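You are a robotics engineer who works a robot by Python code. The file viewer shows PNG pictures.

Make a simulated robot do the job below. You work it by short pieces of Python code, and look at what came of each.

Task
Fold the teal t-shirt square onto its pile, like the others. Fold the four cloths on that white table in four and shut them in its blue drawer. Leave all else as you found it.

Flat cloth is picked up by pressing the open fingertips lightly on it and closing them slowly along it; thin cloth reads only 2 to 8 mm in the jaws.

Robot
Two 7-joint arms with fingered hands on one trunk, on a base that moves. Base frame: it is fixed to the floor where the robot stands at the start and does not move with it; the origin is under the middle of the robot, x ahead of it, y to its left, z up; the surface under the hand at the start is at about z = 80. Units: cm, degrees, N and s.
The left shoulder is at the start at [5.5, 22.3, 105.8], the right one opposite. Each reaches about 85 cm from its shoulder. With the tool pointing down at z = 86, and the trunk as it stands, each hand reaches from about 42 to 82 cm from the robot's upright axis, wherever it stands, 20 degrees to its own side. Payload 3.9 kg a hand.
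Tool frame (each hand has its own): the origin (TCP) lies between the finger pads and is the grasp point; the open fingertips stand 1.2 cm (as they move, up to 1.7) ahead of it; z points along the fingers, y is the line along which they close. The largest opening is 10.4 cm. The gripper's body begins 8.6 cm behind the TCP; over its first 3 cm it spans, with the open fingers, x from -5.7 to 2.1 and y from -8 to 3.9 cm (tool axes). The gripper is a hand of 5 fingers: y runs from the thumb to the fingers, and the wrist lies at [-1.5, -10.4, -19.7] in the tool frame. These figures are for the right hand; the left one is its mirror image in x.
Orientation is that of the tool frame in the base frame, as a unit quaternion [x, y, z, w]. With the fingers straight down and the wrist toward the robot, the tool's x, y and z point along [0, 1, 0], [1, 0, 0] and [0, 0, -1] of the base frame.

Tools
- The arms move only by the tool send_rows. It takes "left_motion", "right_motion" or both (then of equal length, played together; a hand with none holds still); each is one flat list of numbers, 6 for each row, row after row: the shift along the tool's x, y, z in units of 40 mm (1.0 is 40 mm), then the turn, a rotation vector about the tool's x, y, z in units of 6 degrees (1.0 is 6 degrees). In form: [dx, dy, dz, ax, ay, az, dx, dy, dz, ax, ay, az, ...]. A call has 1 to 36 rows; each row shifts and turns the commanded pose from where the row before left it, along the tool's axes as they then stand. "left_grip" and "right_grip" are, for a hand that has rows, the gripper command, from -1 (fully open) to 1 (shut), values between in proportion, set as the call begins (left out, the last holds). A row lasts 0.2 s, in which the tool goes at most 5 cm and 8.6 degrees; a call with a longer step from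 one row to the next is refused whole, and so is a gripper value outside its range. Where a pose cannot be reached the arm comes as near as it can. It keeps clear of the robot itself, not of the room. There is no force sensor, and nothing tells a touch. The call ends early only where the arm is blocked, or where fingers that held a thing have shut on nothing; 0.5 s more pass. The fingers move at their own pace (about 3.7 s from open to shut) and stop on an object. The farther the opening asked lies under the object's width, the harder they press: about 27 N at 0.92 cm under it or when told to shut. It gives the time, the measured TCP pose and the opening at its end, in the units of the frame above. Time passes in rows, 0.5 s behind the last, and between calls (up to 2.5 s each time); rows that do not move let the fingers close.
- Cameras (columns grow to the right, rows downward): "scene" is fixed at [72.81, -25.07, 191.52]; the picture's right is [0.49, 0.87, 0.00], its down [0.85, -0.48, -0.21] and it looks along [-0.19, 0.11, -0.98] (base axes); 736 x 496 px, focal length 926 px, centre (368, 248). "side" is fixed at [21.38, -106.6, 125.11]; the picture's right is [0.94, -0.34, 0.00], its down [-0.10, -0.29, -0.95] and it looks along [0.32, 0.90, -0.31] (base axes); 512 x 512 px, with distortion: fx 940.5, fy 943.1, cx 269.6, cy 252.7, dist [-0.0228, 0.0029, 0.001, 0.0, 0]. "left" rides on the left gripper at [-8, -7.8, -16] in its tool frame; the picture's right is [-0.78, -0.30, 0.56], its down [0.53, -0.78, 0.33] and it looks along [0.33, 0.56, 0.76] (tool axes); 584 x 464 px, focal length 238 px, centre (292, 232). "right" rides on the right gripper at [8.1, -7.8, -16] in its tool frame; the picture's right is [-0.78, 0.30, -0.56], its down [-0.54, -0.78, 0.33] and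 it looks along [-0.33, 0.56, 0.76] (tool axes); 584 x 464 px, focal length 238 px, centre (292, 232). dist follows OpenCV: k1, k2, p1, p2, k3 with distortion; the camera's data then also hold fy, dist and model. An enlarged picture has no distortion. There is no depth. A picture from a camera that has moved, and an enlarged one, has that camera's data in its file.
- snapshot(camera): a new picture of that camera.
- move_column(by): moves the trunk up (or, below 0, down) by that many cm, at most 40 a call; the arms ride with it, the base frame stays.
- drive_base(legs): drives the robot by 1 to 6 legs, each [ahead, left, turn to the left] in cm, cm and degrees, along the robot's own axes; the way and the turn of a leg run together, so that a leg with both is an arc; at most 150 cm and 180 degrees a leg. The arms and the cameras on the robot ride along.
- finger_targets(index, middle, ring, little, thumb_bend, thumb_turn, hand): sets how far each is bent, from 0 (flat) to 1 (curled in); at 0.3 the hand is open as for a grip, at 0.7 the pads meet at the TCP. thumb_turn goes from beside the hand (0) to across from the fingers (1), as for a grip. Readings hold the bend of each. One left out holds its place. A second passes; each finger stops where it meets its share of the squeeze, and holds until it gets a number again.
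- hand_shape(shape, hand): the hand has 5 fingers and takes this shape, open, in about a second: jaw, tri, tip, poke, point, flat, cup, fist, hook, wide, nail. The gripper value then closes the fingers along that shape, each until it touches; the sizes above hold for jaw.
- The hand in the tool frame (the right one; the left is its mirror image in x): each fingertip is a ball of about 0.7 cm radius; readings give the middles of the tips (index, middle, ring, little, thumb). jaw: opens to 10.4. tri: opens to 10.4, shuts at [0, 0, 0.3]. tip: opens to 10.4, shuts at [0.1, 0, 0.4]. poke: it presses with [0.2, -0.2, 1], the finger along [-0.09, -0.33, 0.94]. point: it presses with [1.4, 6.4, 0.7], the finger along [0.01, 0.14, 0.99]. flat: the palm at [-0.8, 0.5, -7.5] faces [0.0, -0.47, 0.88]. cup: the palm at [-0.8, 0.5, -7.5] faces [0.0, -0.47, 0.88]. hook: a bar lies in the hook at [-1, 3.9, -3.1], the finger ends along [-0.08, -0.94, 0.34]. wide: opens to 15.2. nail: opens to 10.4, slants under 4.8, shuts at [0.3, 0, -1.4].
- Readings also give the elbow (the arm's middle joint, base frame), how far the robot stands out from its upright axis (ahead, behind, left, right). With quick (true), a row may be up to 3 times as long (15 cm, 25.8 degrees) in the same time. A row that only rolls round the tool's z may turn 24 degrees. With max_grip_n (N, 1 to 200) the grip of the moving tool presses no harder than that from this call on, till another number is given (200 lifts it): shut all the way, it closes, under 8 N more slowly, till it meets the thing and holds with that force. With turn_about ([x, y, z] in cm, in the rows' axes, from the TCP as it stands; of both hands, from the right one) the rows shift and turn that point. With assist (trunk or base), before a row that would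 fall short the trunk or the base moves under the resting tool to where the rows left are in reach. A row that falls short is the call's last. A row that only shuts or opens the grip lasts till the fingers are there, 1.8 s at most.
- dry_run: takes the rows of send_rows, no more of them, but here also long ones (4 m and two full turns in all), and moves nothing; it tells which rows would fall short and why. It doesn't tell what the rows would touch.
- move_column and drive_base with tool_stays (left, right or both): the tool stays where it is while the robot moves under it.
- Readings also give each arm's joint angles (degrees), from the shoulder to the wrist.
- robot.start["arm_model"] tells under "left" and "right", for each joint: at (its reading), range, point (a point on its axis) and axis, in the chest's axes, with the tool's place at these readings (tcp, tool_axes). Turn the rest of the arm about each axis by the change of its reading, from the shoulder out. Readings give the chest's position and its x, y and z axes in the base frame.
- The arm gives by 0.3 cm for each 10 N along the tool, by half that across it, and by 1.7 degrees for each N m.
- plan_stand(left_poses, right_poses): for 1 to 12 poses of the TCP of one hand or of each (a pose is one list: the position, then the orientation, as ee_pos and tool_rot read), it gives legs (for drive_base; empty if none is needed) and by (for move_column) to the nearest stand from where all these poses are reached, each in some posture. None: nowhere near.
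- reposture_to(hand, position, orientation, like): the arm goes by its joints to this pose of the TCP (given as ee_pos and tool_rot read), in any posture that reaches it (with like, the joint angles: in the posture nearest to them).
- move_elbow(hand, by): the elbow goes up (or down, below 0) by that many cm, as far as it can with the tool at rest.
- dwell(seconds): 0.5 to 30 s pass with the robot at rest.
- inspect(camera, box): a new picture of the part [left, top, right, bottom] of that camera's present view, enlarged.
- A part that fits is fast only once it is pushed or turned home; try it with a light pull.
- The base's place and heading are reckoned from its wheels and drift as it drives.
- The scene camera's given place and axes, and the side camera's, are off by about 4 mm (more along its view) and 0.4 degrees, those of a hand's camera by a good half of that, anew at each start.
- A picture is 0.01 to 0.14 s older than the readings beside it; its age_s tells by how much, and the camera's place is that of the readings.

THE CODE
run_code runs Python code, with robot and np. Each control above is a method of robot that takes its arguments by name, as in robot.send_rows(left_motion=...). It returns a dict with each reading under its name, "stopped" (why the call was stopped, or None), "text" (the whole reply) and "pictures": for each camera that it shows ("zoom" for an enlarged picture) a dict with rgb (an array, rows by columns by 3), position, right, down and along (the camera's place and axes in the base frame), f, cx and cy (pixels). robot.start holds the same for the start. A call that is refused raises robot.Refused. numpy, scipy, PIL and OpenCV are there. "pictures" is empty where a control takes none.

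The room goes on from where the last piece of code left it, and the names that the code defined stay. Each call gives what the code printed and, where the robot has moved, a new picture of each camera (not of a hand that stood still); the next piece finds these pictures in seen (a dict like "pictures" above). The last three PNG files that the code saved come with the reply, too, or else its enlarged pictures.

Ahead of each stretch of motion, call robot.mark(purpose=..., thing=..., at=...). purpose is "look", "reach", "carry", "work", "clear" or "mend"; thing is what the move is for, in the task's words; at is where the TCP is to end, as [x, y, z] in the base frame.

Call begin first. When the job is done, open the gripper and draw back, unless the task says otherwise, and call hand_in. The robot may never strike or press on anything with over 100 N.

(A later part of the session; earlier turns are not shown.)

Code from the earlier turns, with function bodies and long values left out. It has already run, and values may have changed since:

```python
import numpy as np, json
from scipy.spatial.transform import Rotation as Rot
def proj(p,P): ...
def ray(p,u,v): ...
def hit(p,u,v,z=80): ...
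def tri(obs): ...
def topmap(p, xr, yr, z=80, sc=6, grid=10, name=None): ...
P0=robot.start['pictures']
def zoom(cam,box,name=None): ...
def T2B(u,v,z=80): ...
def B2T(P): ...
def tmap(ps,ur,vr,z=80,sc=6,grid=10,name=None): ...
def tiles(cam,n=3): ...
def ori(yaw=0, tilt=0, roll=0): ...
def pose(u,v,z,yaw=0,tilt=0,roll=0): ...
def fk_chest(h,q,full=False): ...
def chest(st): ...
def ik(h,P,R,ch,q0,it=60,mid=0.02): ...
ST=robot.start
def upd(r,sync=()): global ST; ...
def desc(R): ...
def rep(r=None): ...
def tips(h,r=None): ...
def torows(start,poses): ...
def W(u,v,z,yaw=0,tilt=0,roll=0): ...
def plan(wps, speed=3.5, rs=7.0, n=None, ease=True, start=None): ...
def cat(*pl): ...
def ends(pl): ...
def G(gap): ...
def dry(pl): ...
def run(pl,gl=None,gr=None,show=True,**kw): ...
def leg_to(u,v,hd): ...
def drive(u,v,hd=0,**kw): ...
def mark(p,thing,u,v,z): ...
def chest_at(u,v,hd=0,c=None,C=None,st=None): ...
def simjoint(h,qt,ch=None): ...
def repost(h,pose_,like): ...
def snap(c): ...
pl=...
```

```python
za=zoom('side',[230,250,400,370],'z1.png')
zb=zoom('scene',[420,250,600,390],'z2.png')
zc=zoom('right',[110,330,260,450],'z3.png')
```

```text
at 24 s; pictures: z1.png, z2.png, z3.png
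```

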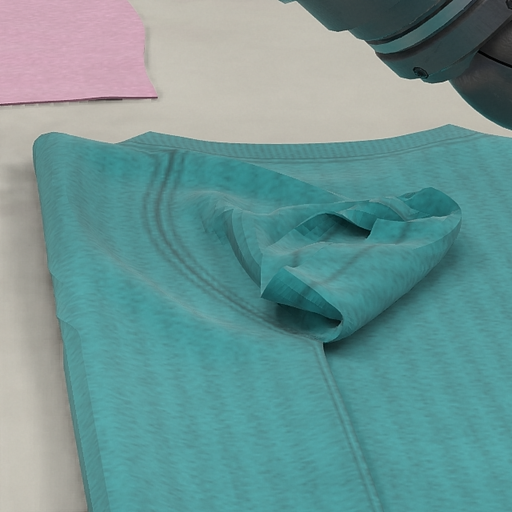

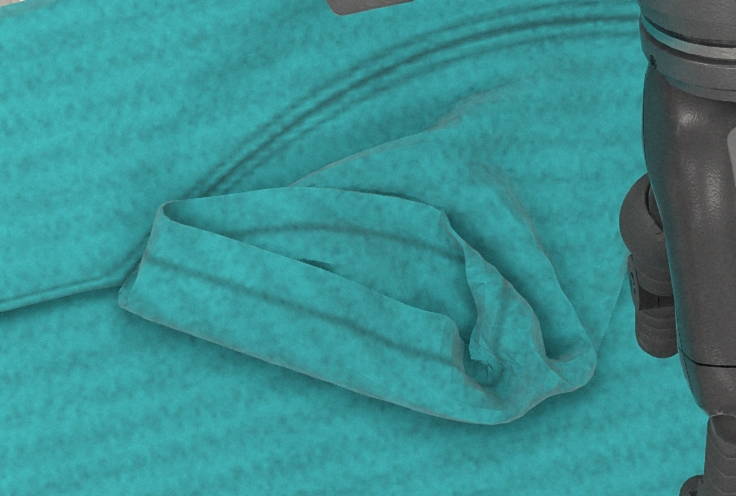

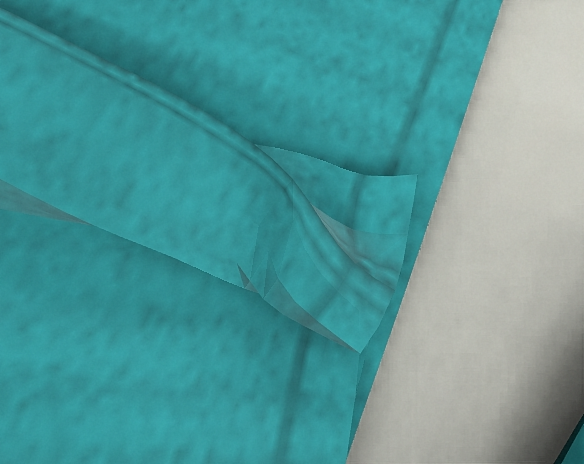

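```python
for uu in (74,78,82,86,90,94,98):
    pl={'left':[W(uu,18,81.2,0,0)]}
    print(uu,dry(pl).split('\n')[0])
# robot's front from the hand camera's earlier view and the scene
Sn=snap('scene')
def rel(p,base):
    x,y,h=base;Rz=Rot.from_euler('z',-h,degrees=True).as_matrix();q=dict(p)
    q['position']=Rz@(p['position']-np.array([x,y,0]))
    for k in('right','down','along'):q[k]=Rz@p[k]
    return q
a=rel(P0['scene'],robot.start['robot x, y, heading']);b=rel(Sn,ST['robot x, y, heading'])
print(tri([(a,411,42),(b,363,57)]),tri([(a,235,103),(b,175,78)]))
z=zoom('scene',[110,0,410,140],'z1.png')
```

```text
74 every row is in reach
78 left hand would fall short: row 1 (row 1: joint 7 at its end (1 is at the shoulder); short by 5.8 cm and 6.0 degrees; the last pose is in reach with the trunk moved by -10.0 cm; with assist the robot looks for a place from which the rows are in reach)
82 left hand would fall short: row 1 (row 1: joint 7 at its end (1 is at the shoulder); short by 9.1 cm and 9.0 degrees; no clear posture reaches the last pose from here; it does with the base 10.0 cm ahead and 0.0 to the left and the trunk moved by -15.0; with assist the robot looks for a place from which the rows are in reach)
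86 left hand would fall short: row 1 (row 1: joint 7 at its end (1 is at the shoulder); short by 12.7 cm and 11.0 degrees; no clear posture reaches the last pose from here; it does with the base 10.0 cm ahead and 0.0 to the left and the trunk moved by -15.0; with assist the robot looks for a place from which the rows are in reach)
90 left hand would fall short: row 1 (row 1: joint 7 at its end (1 is at the shoulder); short by 16.0 cm and 11.0 degrees; no clear posture reaches the last pose from here; it does with the base 20.0 cm ahead and 0.0 to the left; with assist the robot looks for a place from which the rows are in reach)
94 left hand would fall short: row 1 (row 1: joint 7 at its end (1 is at the shoulder); short by 19.4 cm and 12.0 degrees; no clear posture reaches the last pose from here; it does with the base 20.0 cm ahead and 0.0 to the left and the trunk moved by -15.0; with assist the robot looks for a place from which the rows are in reach)
98 left hand would fall short: row 1 (row 1: joint 7 at its end (1 is at the shoulder); short by 23.0 cm and 12.0 degrees; no clear posture reaches the last pose from here; it does with the base 30.0 cm ahead and 0.0 to the left; with assist the robot looks for a place from which the rows are in reach)
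(array([10.07073926, 19.92372449, 27.38043697]), [np.float64(0.47), np.float64(0.47)]) (array([  5.33874002, -15.32011228,  28.38135288]), [np.float64(0.07), np.float64(0.07)])
at 24 s; pictures: scene, side, z1.png
```

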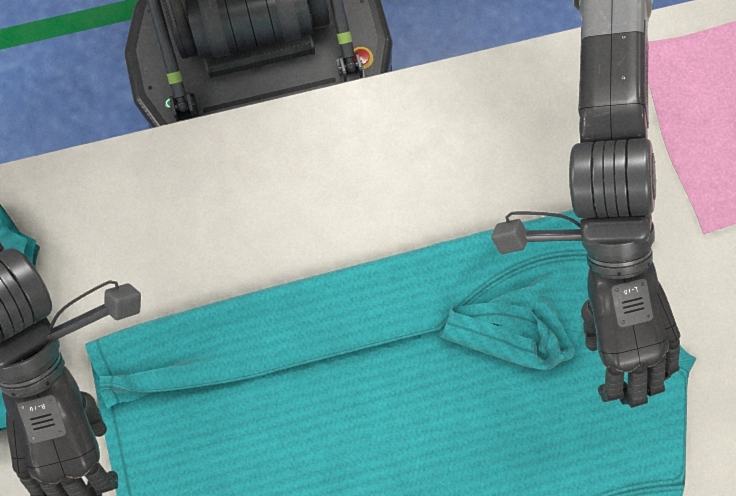

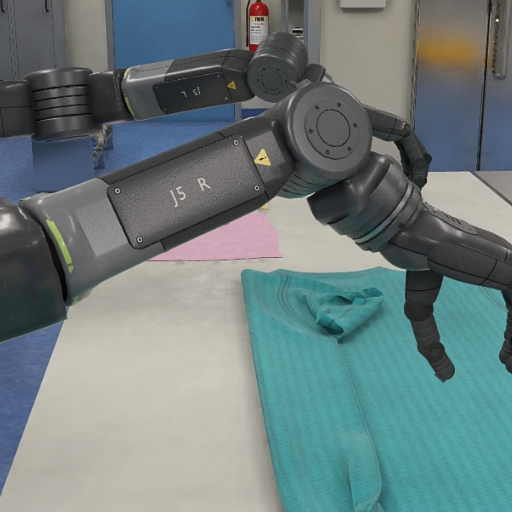

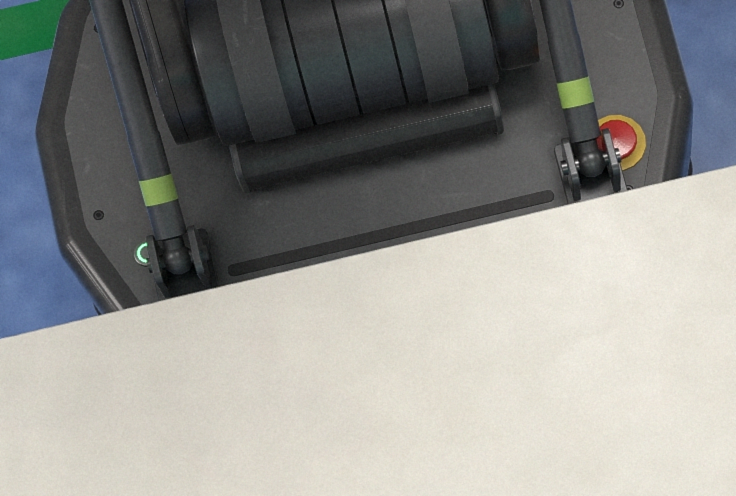

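```python
mark('reach','teal t-shirt',58.3,26,81.2)
pl=plan({'left':[W(60.5,25.3,87.5,0,3),W(58.3,26,83.5)],'right':[W(60.5,-28.5,87.5,0,2),W(59,-28,83.5)]})
pl=cat(pl,plan({'left':[W(58.3,26,81.15)],'right':[W(59,-28,81.15)]},n=3,ease=False,start=ends(pl)))
run(pl)
for h in('left','right'):print(tips(h))
```

```text
t 26.2 stopped None | base [-4.  -7.9] -0.1 chest [-4.46, -7.03, 106.45] [0.9527, -0.2603, -0.1569] [-18.2, 21.0] [69.0, 42.0, 56.0, 50.0]
  left [58.25 26.02 81.49] cmd [58.3  26.   81.15] dR 0.3 gap 3.67 q [84, 57, -77, 88, -118, 59, -144] el [ 20.  41. 101.]
  right [ 59.03 -27.99  81.59] cmd [ 59.   -28.    81.15] dR 0.4 gap 3.66 q [88, 42, -82, 90, 52, -67, 54] el [ 27. -51. 101.]
[[60.81 25.4  81.07]
 [60.77 27.18 81.07]
 [60.8  28.81 81.52]
 [60.87 30.35 82.72]
 [55.66 26.02 81.23]]
[[ 61.55 -27.43  81.23]
 [ 61.51 -29.11  81.18]
 [ 61.48 -30.68  81.59]
 [ 61.63 -32.27  82.78]
 [ 56.52 -27.9   81.28]]
at 26 s; pictures: scene, right, left, side
```

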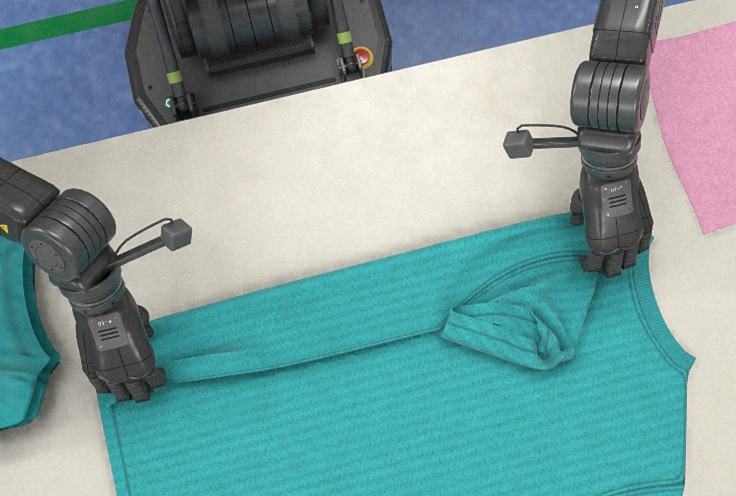

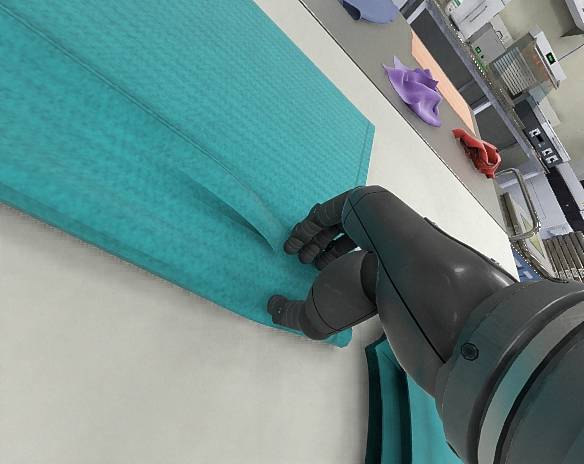

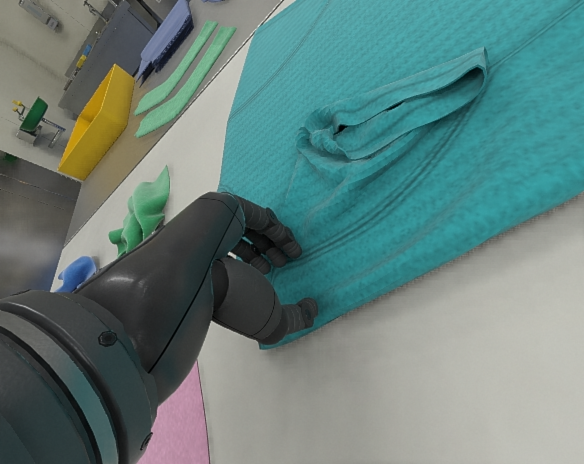

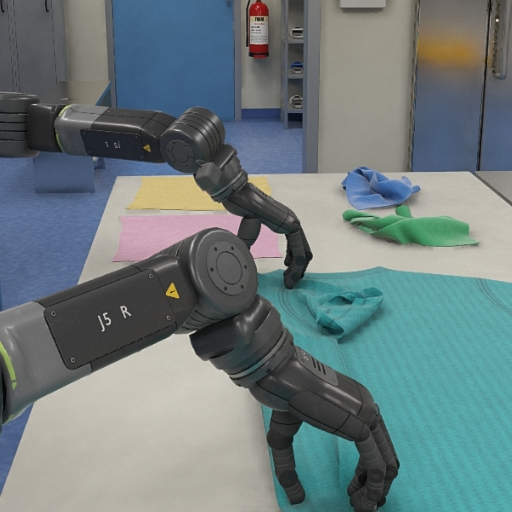

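```python
mark('work','teal t-shirt',38,27,81.3)
print(dry(plan({'left':[W(38,27.2,81.25)],'right':[W(38,-26.8,81.3)]},speed=1.6)))
pl=plan({'left':[W(52,26.4,81.25)],'right':[W(52.5,-27.6,81.3)]},speed=1.6)
run(pl)
tmap([snap('scene')],(30,100),(-50,50),z=81,sc=10,grid=5,name='a.png')
```

```text
every row is in reach
left fingertips at the last pose, as now bent (base frame): [[46.0, 15.2, 80.9], [46.4, 16.8, 80.9], [46.9, 18.4, 81.3], [47.4, 19.9, 82.5], [41.2, 17.1, 81.0]]
right fingertips at the last pose, as now bent (base frame): [[32.2, -35.9, 80.9], [31.8, -37.5, 80.9], [31.4, -39.1, 81.3], [31.1, -40.7, 82.5], [27.2, -35.1, 81.0]]
t 28.1 stopped None | base [-4.  -7.9] -0.1 chest [-4.43, -7.04, 106.44] [0.9526, -0.2604, -0.1574] [-18.2, 21.0] [63.0, 42.0, 59.0, 52.0]
  left [52.02 26.43 81.52] cmd [52.   26.4  81.25] dR 0.3 gap 3.7 q [82, 67, -76, 103, -121, 60, -138] el [ 15.  44. 102.]
  right [ 52.62 -27.58  81.63] cmd [ 52.5 -27.6  81.3] dR 0.4 gap 3.62 q [87, 48, -82, 107, 49, -72, 63] el [ 24. -54. 101.]
at 28 s; pictures: scene, right, left, side, a.png
```

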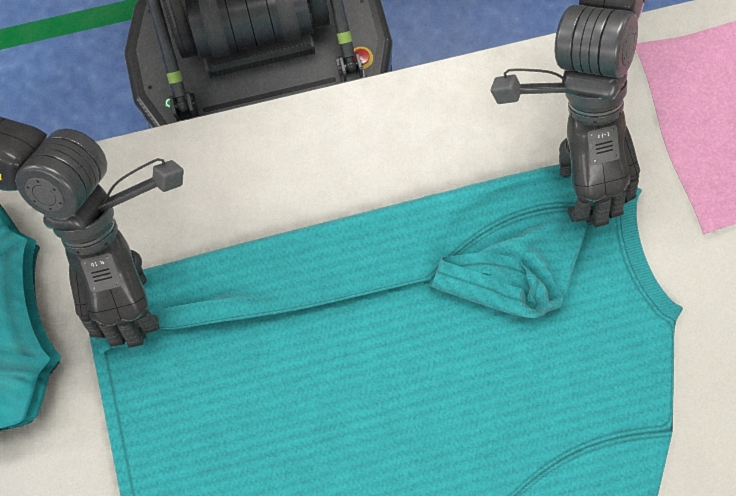

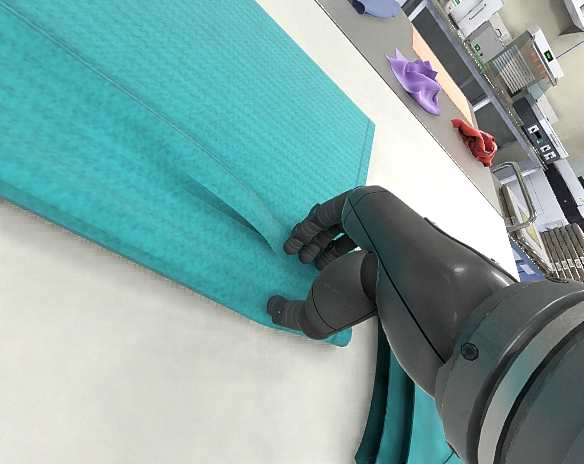

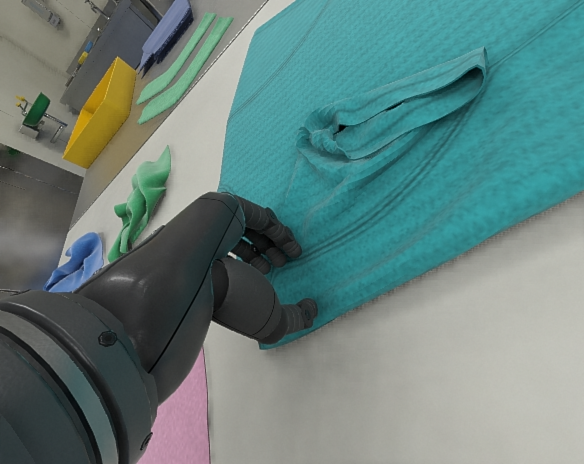

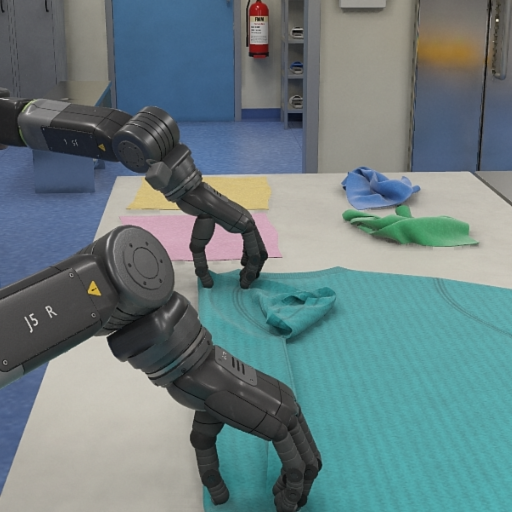

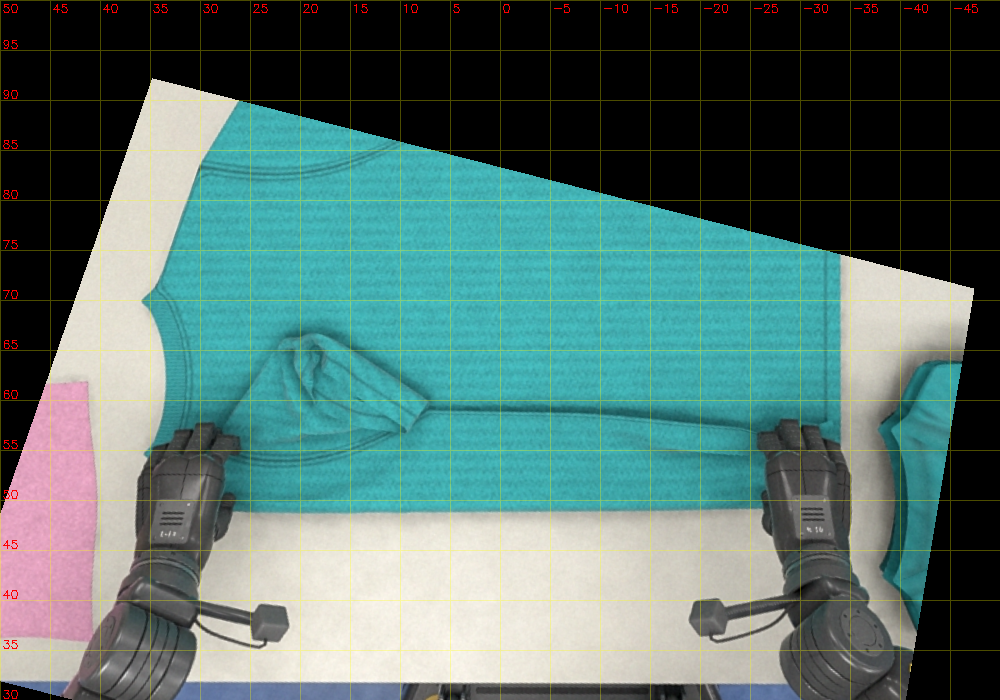

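```python
pl=plan({'left':[W(38,27.2,81.25)],'right':[W(38.5,-26.8,81.3)]},speed=2.2)
run(pl,show=False)
mark('reach','teal t-shirt',84,19.5,81)
pl=plan({'left':[W(38.6,27.2,85),W(50,23,92),W(68,20,92)],'right':[W(39,-26.8,85),W(47,-29,91),W(58,-30.5,91)]},speed=4.2)
run(pl,gl=2.4,gr=2.4)
tmap([snap('scene')],(30,100),(-50,50),z=80.5,sc=10,grid=5,name='a.png')
```

```text
t 33.8 stopped None | base [-4.  -7.9] -0.1 chest [-4.26, -7.12, 106.39] [0.9523, -0.2602, -0.1595] [-18.2, 21.0] [78.0, 42.0, 47.0, 52.0]
  left [67.93 20.1  92.04] cmd [68. 20. 92.] dR 0.3 gap 2.47 q [96, 35, -71, 60, -116, 70, -155] el [ 29.  32. 105.]
  right [ 58.02 -30.5   91.14] cmd [ 58.  -30.5  91. ] dR 0.3 gap 2.35 q [96, 46, -76, 93, 61, -76, 48] el [ 26. -52. 105.]
at 34 s; pictures: scene, right, left, side, a.png
```

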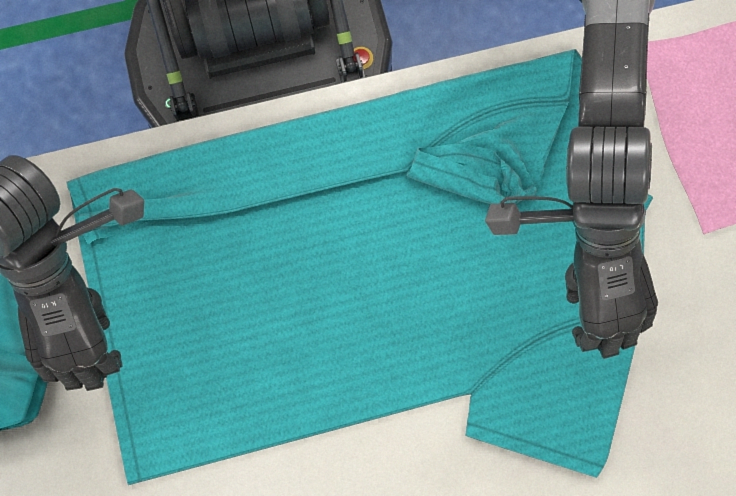

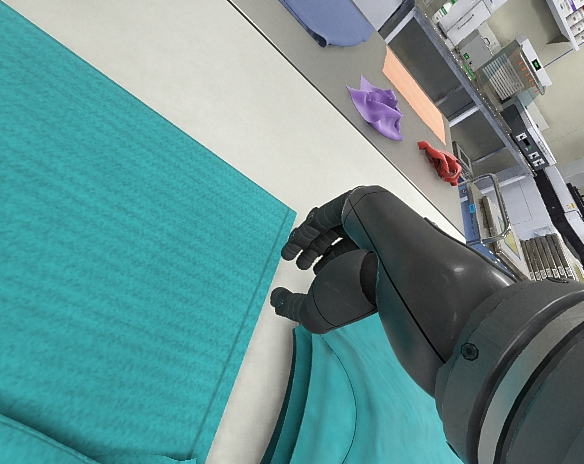

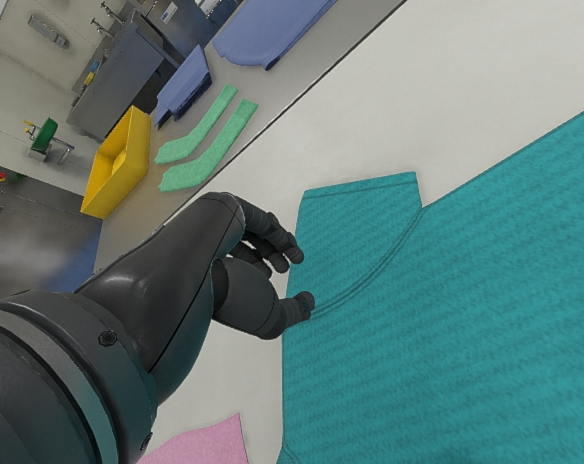

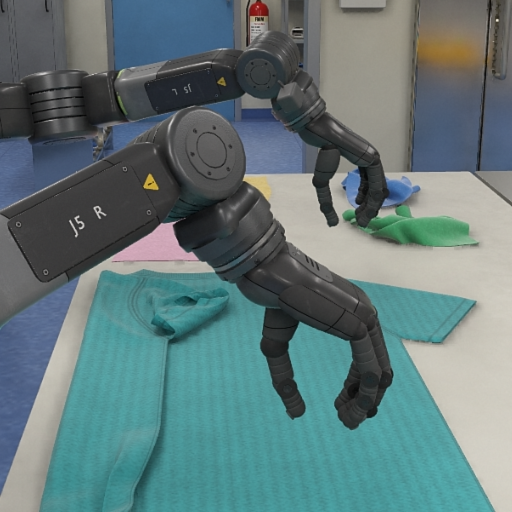

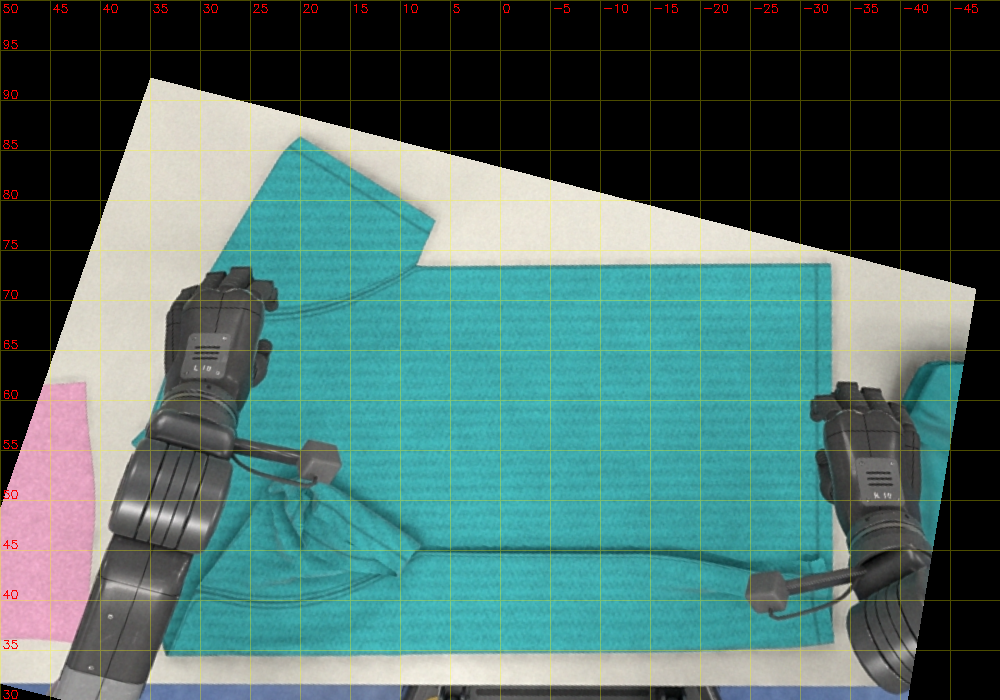

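```python
def chk(h,ps,ch,q=None,pr=True):
    q=np.array(ST[h+'_joint angles']) if q is None else q; worst=0
    for P,R in ps:
        q,e,a,el=ik(h,P,R,ch,q); worst=max(worst,e)
        if pr: print(' ',h,B2T(P).round(1),q.round().astype(int).tolist(),round(e,2),round(a,1),'el',B2T(el).round())
    return worst
for b in [(7,-13),(7.5,-16),(8,-18)]:
    print(b);ch=chest_at(*b)
    chk('left',[W(84.2,19,81.2),W(62,19,98),W(42.5,19,83.5)],ch)
    chk('right',[W(72,-31,81.2),W(62,-31,88),W(54,-31,83)],ch)
```

```text
(7, -13)
  left [84.2 19.  81.2] [94, 22, -89, 25, -93, 49, -172] 0.29 4.4 el [ 44.  20. 103.]
  left [62. 19. 98.] [114, 64, -87, 103, -104, 76, -139] 0.0 0.0 el [ 28.  38. 110.]
  left [42.5 19.  83.5] [70, 97, -69, 144, -127, 61, -120] 1.16 1.6 el [ 11.  42. 107.]
  right [ 72.  -31.   81.2] [84, 36, -76, 85, 50, -69, 51] 0.0 0.0 el [ 39. -53.  99.]
  right [ 62. -31.  88.] [96, 48, -83, 111, 57, -78, 64] 0.0 0.0 el [ 36. -58. 105.]
  right [ 54. -31.  83.] [88, 55, -84, 128, 48, -81, 75] 0.0 0.0 el [ 33. -61. 102.]
(7.5, -16)
  left [84.2 19.  81.2] [94, 24, -87, 23, -92, 49, -172] 0.61 9.1 el [ 44.  18. 103.]
  left [62. 19. 98.] [112, 68, -85, 102, -103, 75, -144] 0.0 0.0 el [ 27.  36. 109.]
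  left [42.5 19.  83.5] [64, 104, -66, 143, -124, 53, -125] 0.0 0.0 el [  9.  39. 110.]
  right [ 72.  -31.   81.2] [85, 33, -77, 85, 48, -71, 55] 0.0 0.0 el [ 41. -55.  99.]
  right [ 62. -31.  88.] [98, 44, -85, 111, 57, -80, 69] 0.0 0.0 el [ 38. -60. 106.]
  right [ 54. -31.  83.] [92, 49, -88, 128, 47, -83, 81] 0.0 0.0 el [ 36. -62. 103.]
(8, -18)
  left [84.2 19.  81.2] [94, 26, -86, 23, -92, 49, -172] 0.78 11.7 el [ 44.  17. 103.]
  left [62. 19. 98.] [111, 70, -83, 102, -102, 75, -148] 0.0 0.0 el [ 26.  35. 109.]
  left [42.5 19.  83.5] [59, 108, -63, 141, -122, 46, -128] 0.0 0.0 el [  8.  36. 112.]
  right [ 72.  -31.   81.2] [86, 31, -78, 86, 48, -72, 57] 0.0 0.0 el [ 42. -56.  99.]
  right [ 62. -31.  88.] [100, 41, -87, 112, 56, -81, 73] 0.0 0.0 el [ 40. -60. 106.]
  right [ 54. -31.  83.] [94, 46, -91, 128, 47, -85, 85] 0.0 0.0 el [ 38. -62. 104.]
at 34 s; pictures: none, as the robot has not moved
```

```python
ch=chest_at(8,-14)
q=np.array(ST['left_joint angles']);q1=q+np.array([0,0,0,0,180,-2*q[5],180])
qt,e,a,el=ik('left',*W(83,19,90),ch,q1);print(qt.round(),e)
simjoint('left',qt,ch)
chk('left',[W(84.2,19,81.2),W(62,19,98),W(43,19,83.5)],ch,q=qt)
r=drive(8,-14,0)
```

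```text
[ 94.  30. -64.  41.  64. -65.   9.] 2.2469334198890888e-14
[79.7 14.2 92.2] ('y', array([ 1.,  0., -0.]), 'z', array([-0., -0., -1.])) [ 41.  26. 105.]
[82.4  4.5 97.5] ('y', array([ 0.98,  0.19, -0.02]), 'z', array([ 0.11, -0.64, -0.76])) [ 42.  25. 105.]
[ 85.1   0.8 107.1] ('y', array([ 0.92,  0.28, -0.29]), 'z', array([ 0.24, -0.96, -0.14])) [ 42.  25. 105.]
[ 88.3   4.5 116.1] ('y', array([ 0.81,  0.08, -0.58]), 'z', array([ 0.44, -0.75,  0.5 ])) [ 42.  25. 105.]
[ 91.4  13.5 119.4] ('y', array([ 0.7 , -0.32, -0.64]), 'z', array([ 0.63, -0.14,  0.76])) [ 42.  24. 105.]
[ 93.1  22.6 115.3] ('y', array([ 0.68, -0.64, -0.37]), 'z', array([0.73, 0.49, 0.48])) [ 42.  24. 105.]
[ 92.3  27.4 106. ] ('y', array([ 0.77, -0.64,  0.02]), 'z', array([ 0.63,  0.76, -0.16])) [ 43.  24. 104.]
[88.7 25.7 96.1] ('y', array([ 0.92, -0.34,  0.19]), 'z', array([ 0.36,  0.53, -0.77])) [ 43.  23. 104.]
[83. 19. 90.] ('y', array([1., 0., 0.]), 'z', array([ 0., -0., -1.])) [ 43.  23. 104.]
  left [84.2 19.  81.2] [86, 25, -59, 32, 60, -56, 4] 0.0 0.0 el [ 43.  21. 100.]
  left [62. 19. 98.] [103, 66, -73, 105, 74, -81, 38] 0.0 0.0 el [ 29.  37. 107.]
  left [43.  19.  83.5] [68, 100, -68, 144, 54, -58, 59] 1.04 1.4 el [ 11.  41. 108.]
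t 35.7 stopped None | base [  8.2 -13.8] -0.1 chest [5.92, -16.25, 106.4] [0.9524, -0.26, -0.1592] [-18.2, 21.0] [78.0, 42.0, 47.0, 52.0]
  left [80.14 13.95 92.09] cmd [80.14 13.95 92.09] dR 0.0 gap 2.47 q [96, 35, -71, 60, -116, 70, -155] el [ 42.  25. 105.]
  right [ 70.23 -36.62  91.18] cmd [ 70.23 -36.62  91.18] dR 0.0 gap 2.35 q [96, 46, -76, 94, 61, -76, 48] el [ 38. -58. 105.]
at 36 s; pictures: scene, right, left, side
```

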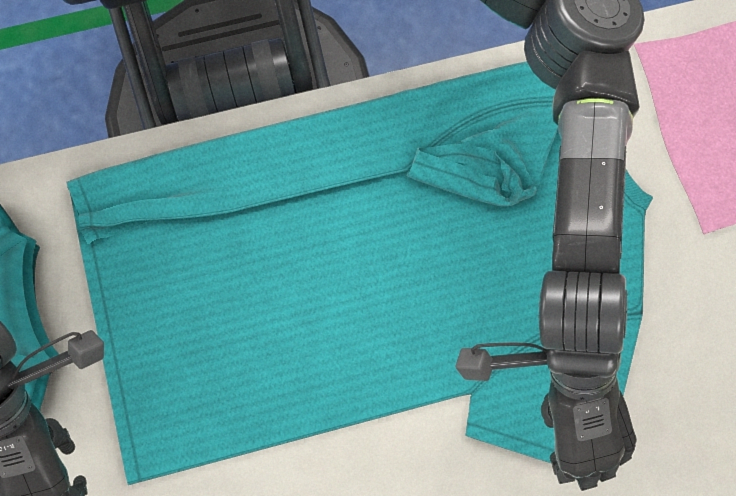

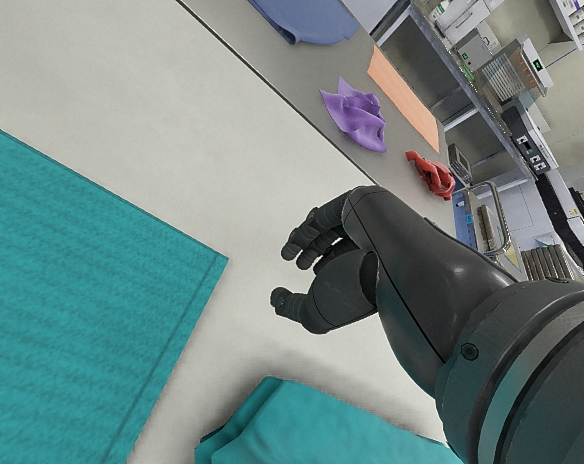

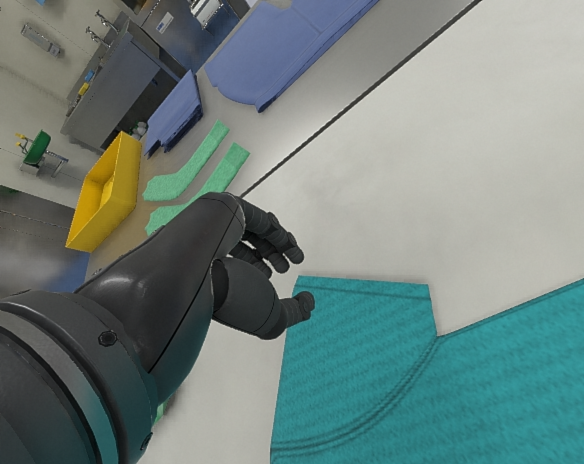

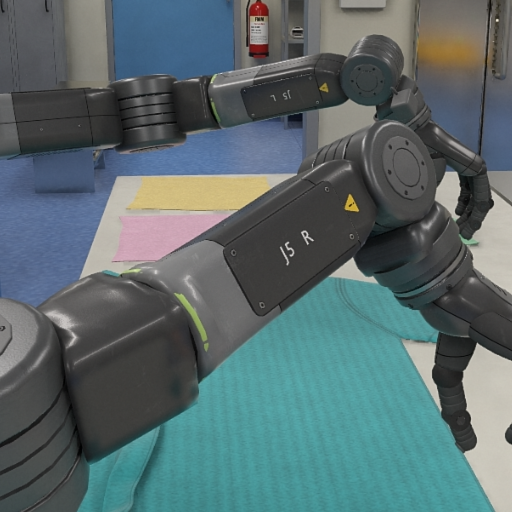

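```python
L=seen['left'];R_=seen['right'];S=seen['scene']
for n,p,uv in [('tip L',L,(299,276)),('low L',L,(429,285)),('armpit L',L,(437.5,336)),('hem R',R_,(229,259)),('tip S',S,(598,477)),('low S',S,(467,435)),('armpit S',S,(471,394)),('hem S',S,(129,484))]:
    print(n,B2T(hit(p,*uv,80.3)).round(1))
pl=plan({'left':[W(84,18.6,84,15),W(84,18.6,81,15),W(62,19,98,5),W(43,19,84,0)],'right':[W(72,-31,84),W(72,-31,81),W(62,-31,88),W(54,-31,83)]})
print(dry(pl))
```

```text
tip L [85.6 19.5 80.3]
low L [77.4  6.1 80.3]
armpit L [73.   8.  80.3]
hem R [ 73.5 -34.1  80.3]
tip S [86.3 20.2 80.3]
low S [77.9  6.7 80.3]
armpit S [73.4  8.4 80.3]
hem S [ 73.5 -33.   80.3]
left hand would fall short: row 20 (row 20: joint 4 at its end (1 is at the shoulder); short by 1.7 cm and 0.0 degrees; the last pose is in reach with the trunk moved by 5.0 cm; with assist the robot looks for a place from which the rows are in reach)
left fingertips at the last pose, as now bent (base frame): [[48.2, 6.0, 83.6], [48.6, 7.6, 83.7], [49.2, 9.3, 84.0], [49.8, 10.7, 85.2], [44.6, 7.6, 83.7]]
right fingertips at the last pose, as now bent (base frame): [[46.0, -44.0, 82.6], [45.6, -45.6, 82.6], [45.3, -47.2, 83.0], [45.0, -48.8, 84.2], [42.1, -43.5, 82.7]]
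at 36 s; pictures: scene, side
```

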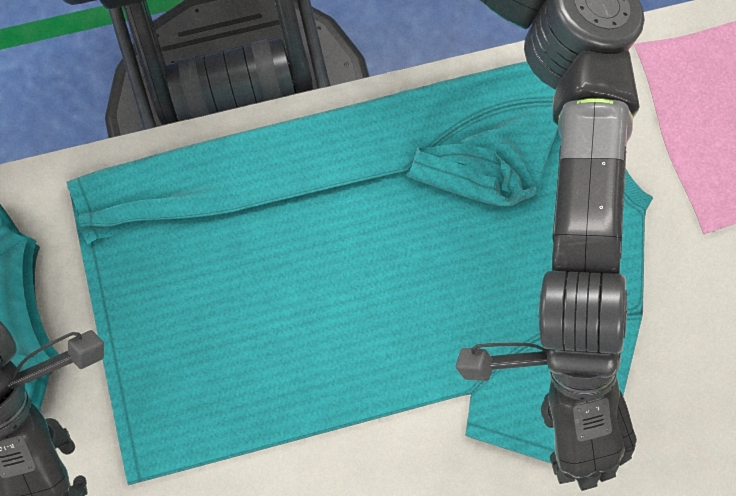

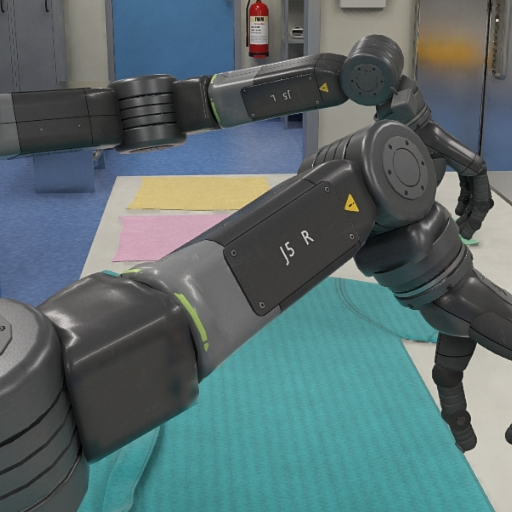

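```python
def hold(pl,k): return cat(pl,{h:[v[-1]]*k for h,v in pl.items()})
pl=plan({'left':[W(82.5,18,86,10),W(83,18.6,83,15)],'right':[W(71.3,-31.8,86),W(71.5,-31.3,83)]},speed=3)
pl=cat(pl,plan({'left':[W(83,18.6,81,15)],'right':[W(71.5,-31.3,81)]},n=3,ease=False,start=ends(pl)))
run(pl)
pl=hold(plan({'left':[W(82,18.4,81.05,15)],'right':[W(70.5,-31.3,81.05)]},n=5,ease=False),3)
run(pl,gl=0,gr=0)
mark('work','teal t-shirt',43,19,84)
pl=plan({'left':[W(78.5,18.5,87.5,13)],'right':[W(69.3,-31.3,84.5)]},speed=1.8)
run(pl)
za=zoom('right',[200,180,380,360],'z1.png')
zb=zoom('left',[240,200,420,380],'z2.png')
```

```text
t 37.7 stopped None | base [  8.2 -13.8] -0.1 chest [5.78, -16.21, 106.5] [0.9528, -0.2601, -0.1568] [-18.2, 21.0] [80.0, 42.0, 44.0, 48.0]
  left [83.11 18.6  81.31] cmd [83.  18.6 81. ] dR 0.3 gap 2.51 q [89, 30, -75, 45, -123, 59, -146] el [ 43.  23. 101.]
  right [ 71.51 -31.3   81.31] cmd [ 71.5 -31.3  81. ] dR 0.4 gap 2.38 q [87, 38, -80, 90, 50, -69, 56] el [ 40. -55. 100.]
t 39.9 stopped None | base [  8.2 -13.8] -0.1 chest [5.8, -16.19, 106.48] [0.9527, -0.2601, -0.1571] [-18.2, 21.0] [78.0, 42.0, 45.0, 48.0]
  left [82.11 18.46 81.33] cmd [82.   18.4  81.05] dR 0.2 gap 0.0 q [88, 32, -75, 50, -124, 60, -143] el [ 42.  24. 101.]
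  right [ 70.61 -31.23  81.37] cmd [ 70.5  -31.3   81.05] dR 0.4 gap 0.0 q [86, 39, -80, 92, 49, -70, 57] el [ 40. -55. 100.]
t 42.5 stopped None | base [  8.2 -13.8] -0.1 chest [5.92, -16.22, 106.48] [0.9525, -0.2601, -0.1583] [-18.2, 21.0] [75.0, 42.0, 49.0, 49.0]
  left [78.56 18.5  87.55] cmd [78.5 18.5 87.5] dR 0.3 gap 0.0 q [92, 41, -74, 66, -122, 69, -140] el [ 40.  28. 104.]
  right [ 69.38 -31.26  84.46] cmd [ 69.3 -31.3  84.5] dR 0.2 gap 0.0 q [89, 40, -78, 96, 52, -74, 57] el [ 39. -56. 102.]
at 43 s; pictures: scene, right, left, side, z1.png, z2.png
```

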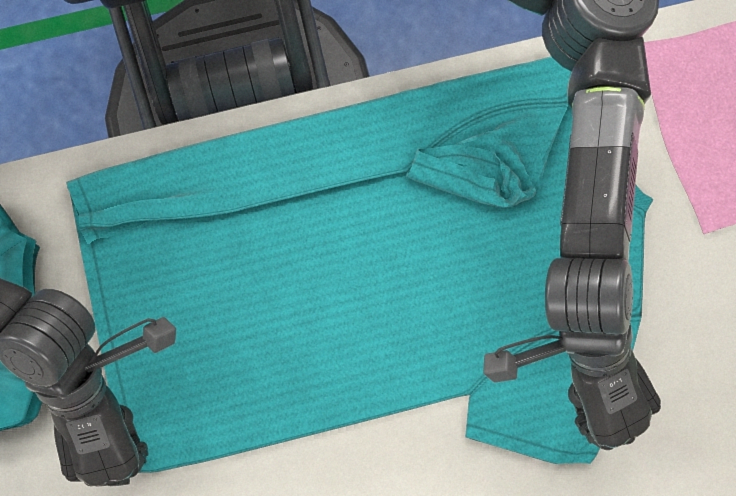

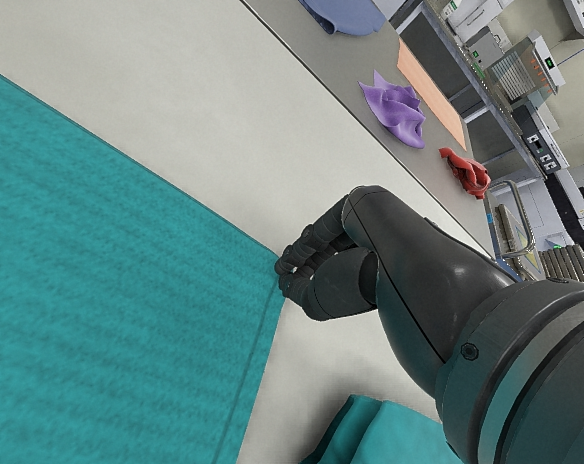

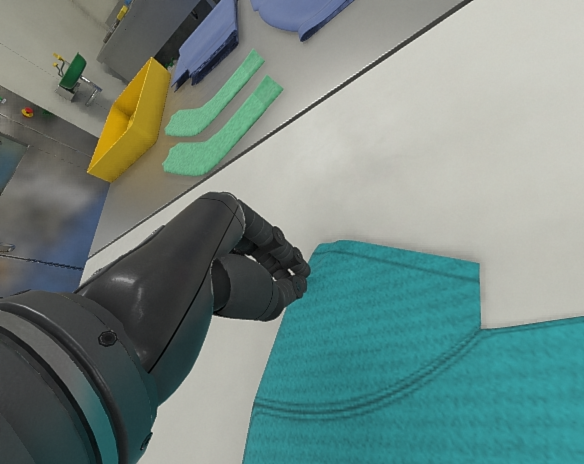

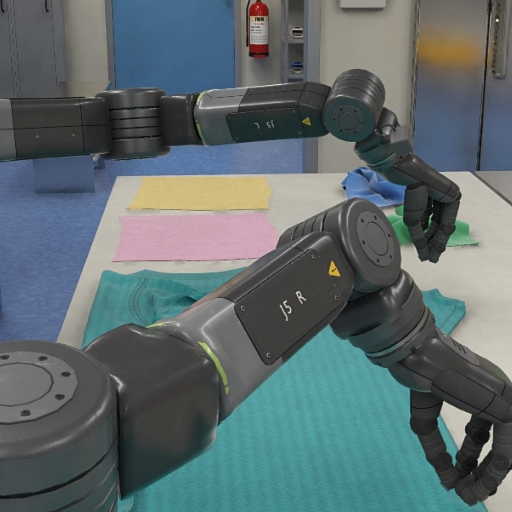

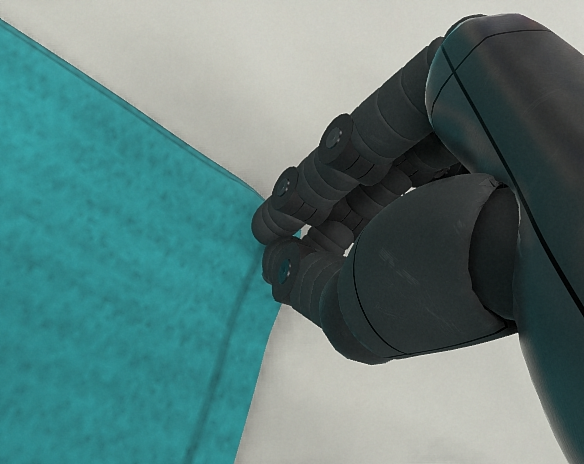

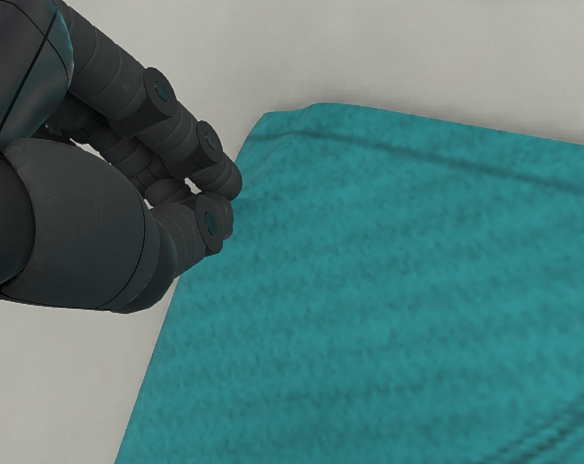

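```python
mark('mend','teal t-shirt',80,19,81)
pl=plan({'left':[W(80,19,84.5,10)],'right':[W(69.8,-31,84)]},n=6)
run(pl,gl=3.8,gr=3.8)
tmap([snap('left')],(65,95),(0,40),z=80.4,sc=16,grid=5,name='a.png')
tmap([snap('right')],(55,85),(-45,-5),z=80.4,sc=16,grid=5,name='b.png')
```

```text
t 44.3 stopped None | base [  8.2 -13.8] -0.1 chest [5.94, -16.22, 106.48] [0.9525, -0.2601, -0.1585] [-18.2, 21.0] [78.0, 42.0, 48.0, 49.0]
  left [80.03 18.98 84.53] cmd [80.  19.  84.5] dR 0.3 gap 3.8 q [90, 39, -74, 60, -120, 63, -146] el [ 40.  27. 102.]
  right [ 69.91 -30.98  83.94] cmd [ 69.8 -31.   84. ] dR 0.3 gap 3.68 q [88, 39, -78, 94, 51, -74, 57] el [ 40. -56. 101.]
at 44 s; pictures: scene, right, left, side, a.png, b.png
```

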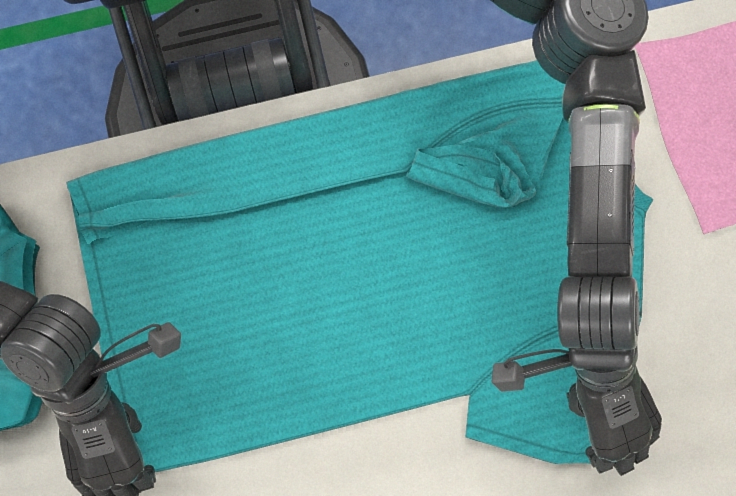

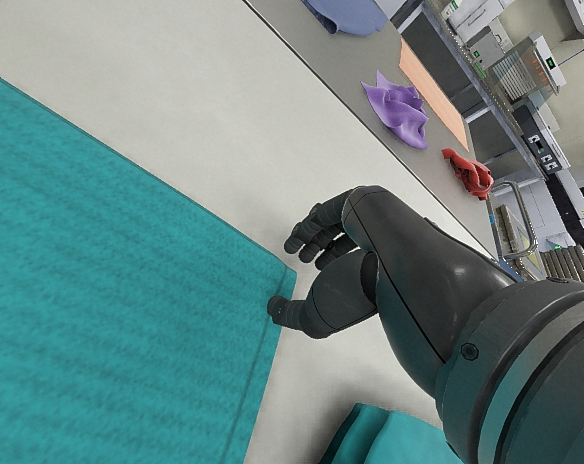

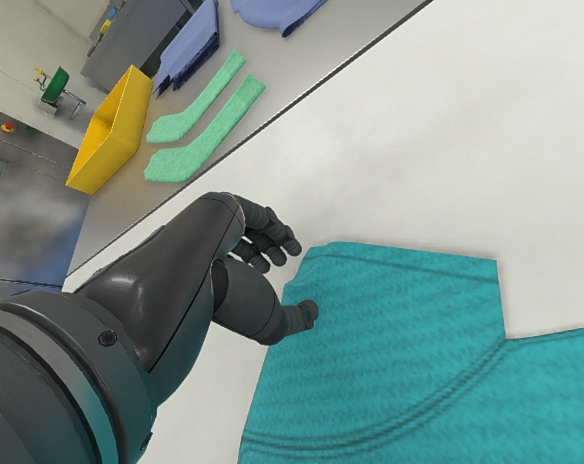

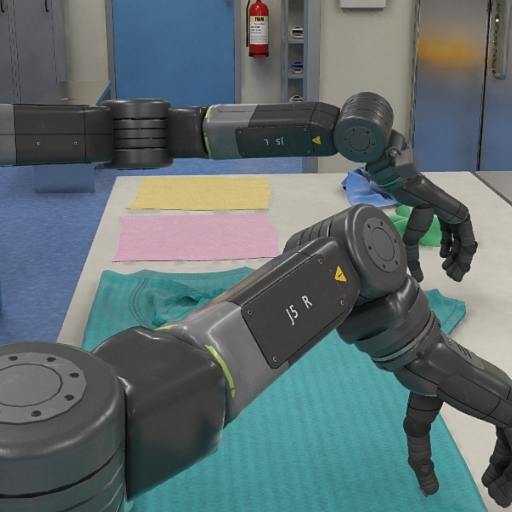

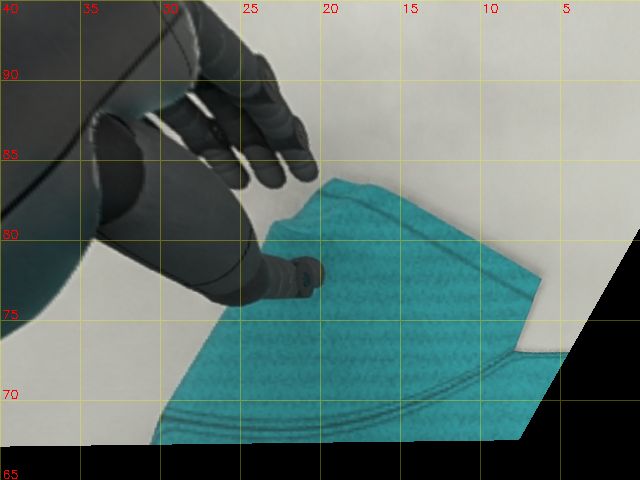

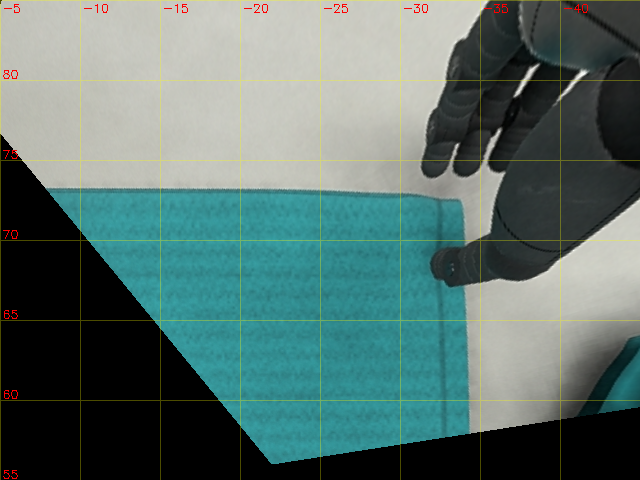

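```python
pl=plan({'left':[W(79.5,17.8,80.9,10)],'right':[W(69,-31.2,80.9)]},n=4,ease=False)
run(pl,show=False)
pl=hold(plan({'left':[W(78,17.55,81.0,10)],'right':[W(67.5,-31.2,81.0)]},n=7,ease=False),3)
run(pl,gl=0,gr=0)
za=zoom('right',[200,180,380,360],'z1.png')
zb=zoom('left',[240,180,420,360],'z2.png')
```

```text
t 48.2 stopped None | base [  8.2 -13.8] -0.1 chest [5.78, -16.2, 106.38] [0.9526, -0.2601, -0.158] [-18.2, 21.0] [74.0, 42.0, 50.0, 50.0]
  left [77.97 17.42 81.35] cmd [78.   17.55 81.  ] dR 0.3 gap 0.0 q [86, 41, -76, 68, -124, 62, -139] el [ 39.  28. 101.]
  right [ 67.64 -31.15  81.37] cmd [ 67.5 -31.2  81. ] dR 0.4 gap 0.0 q [86, 42, -80, 100, 48, -73, 61] el [ 39. -57. 100.]
at 49 s; pictures: scene, right, left, side, z1.png, z2.png
```

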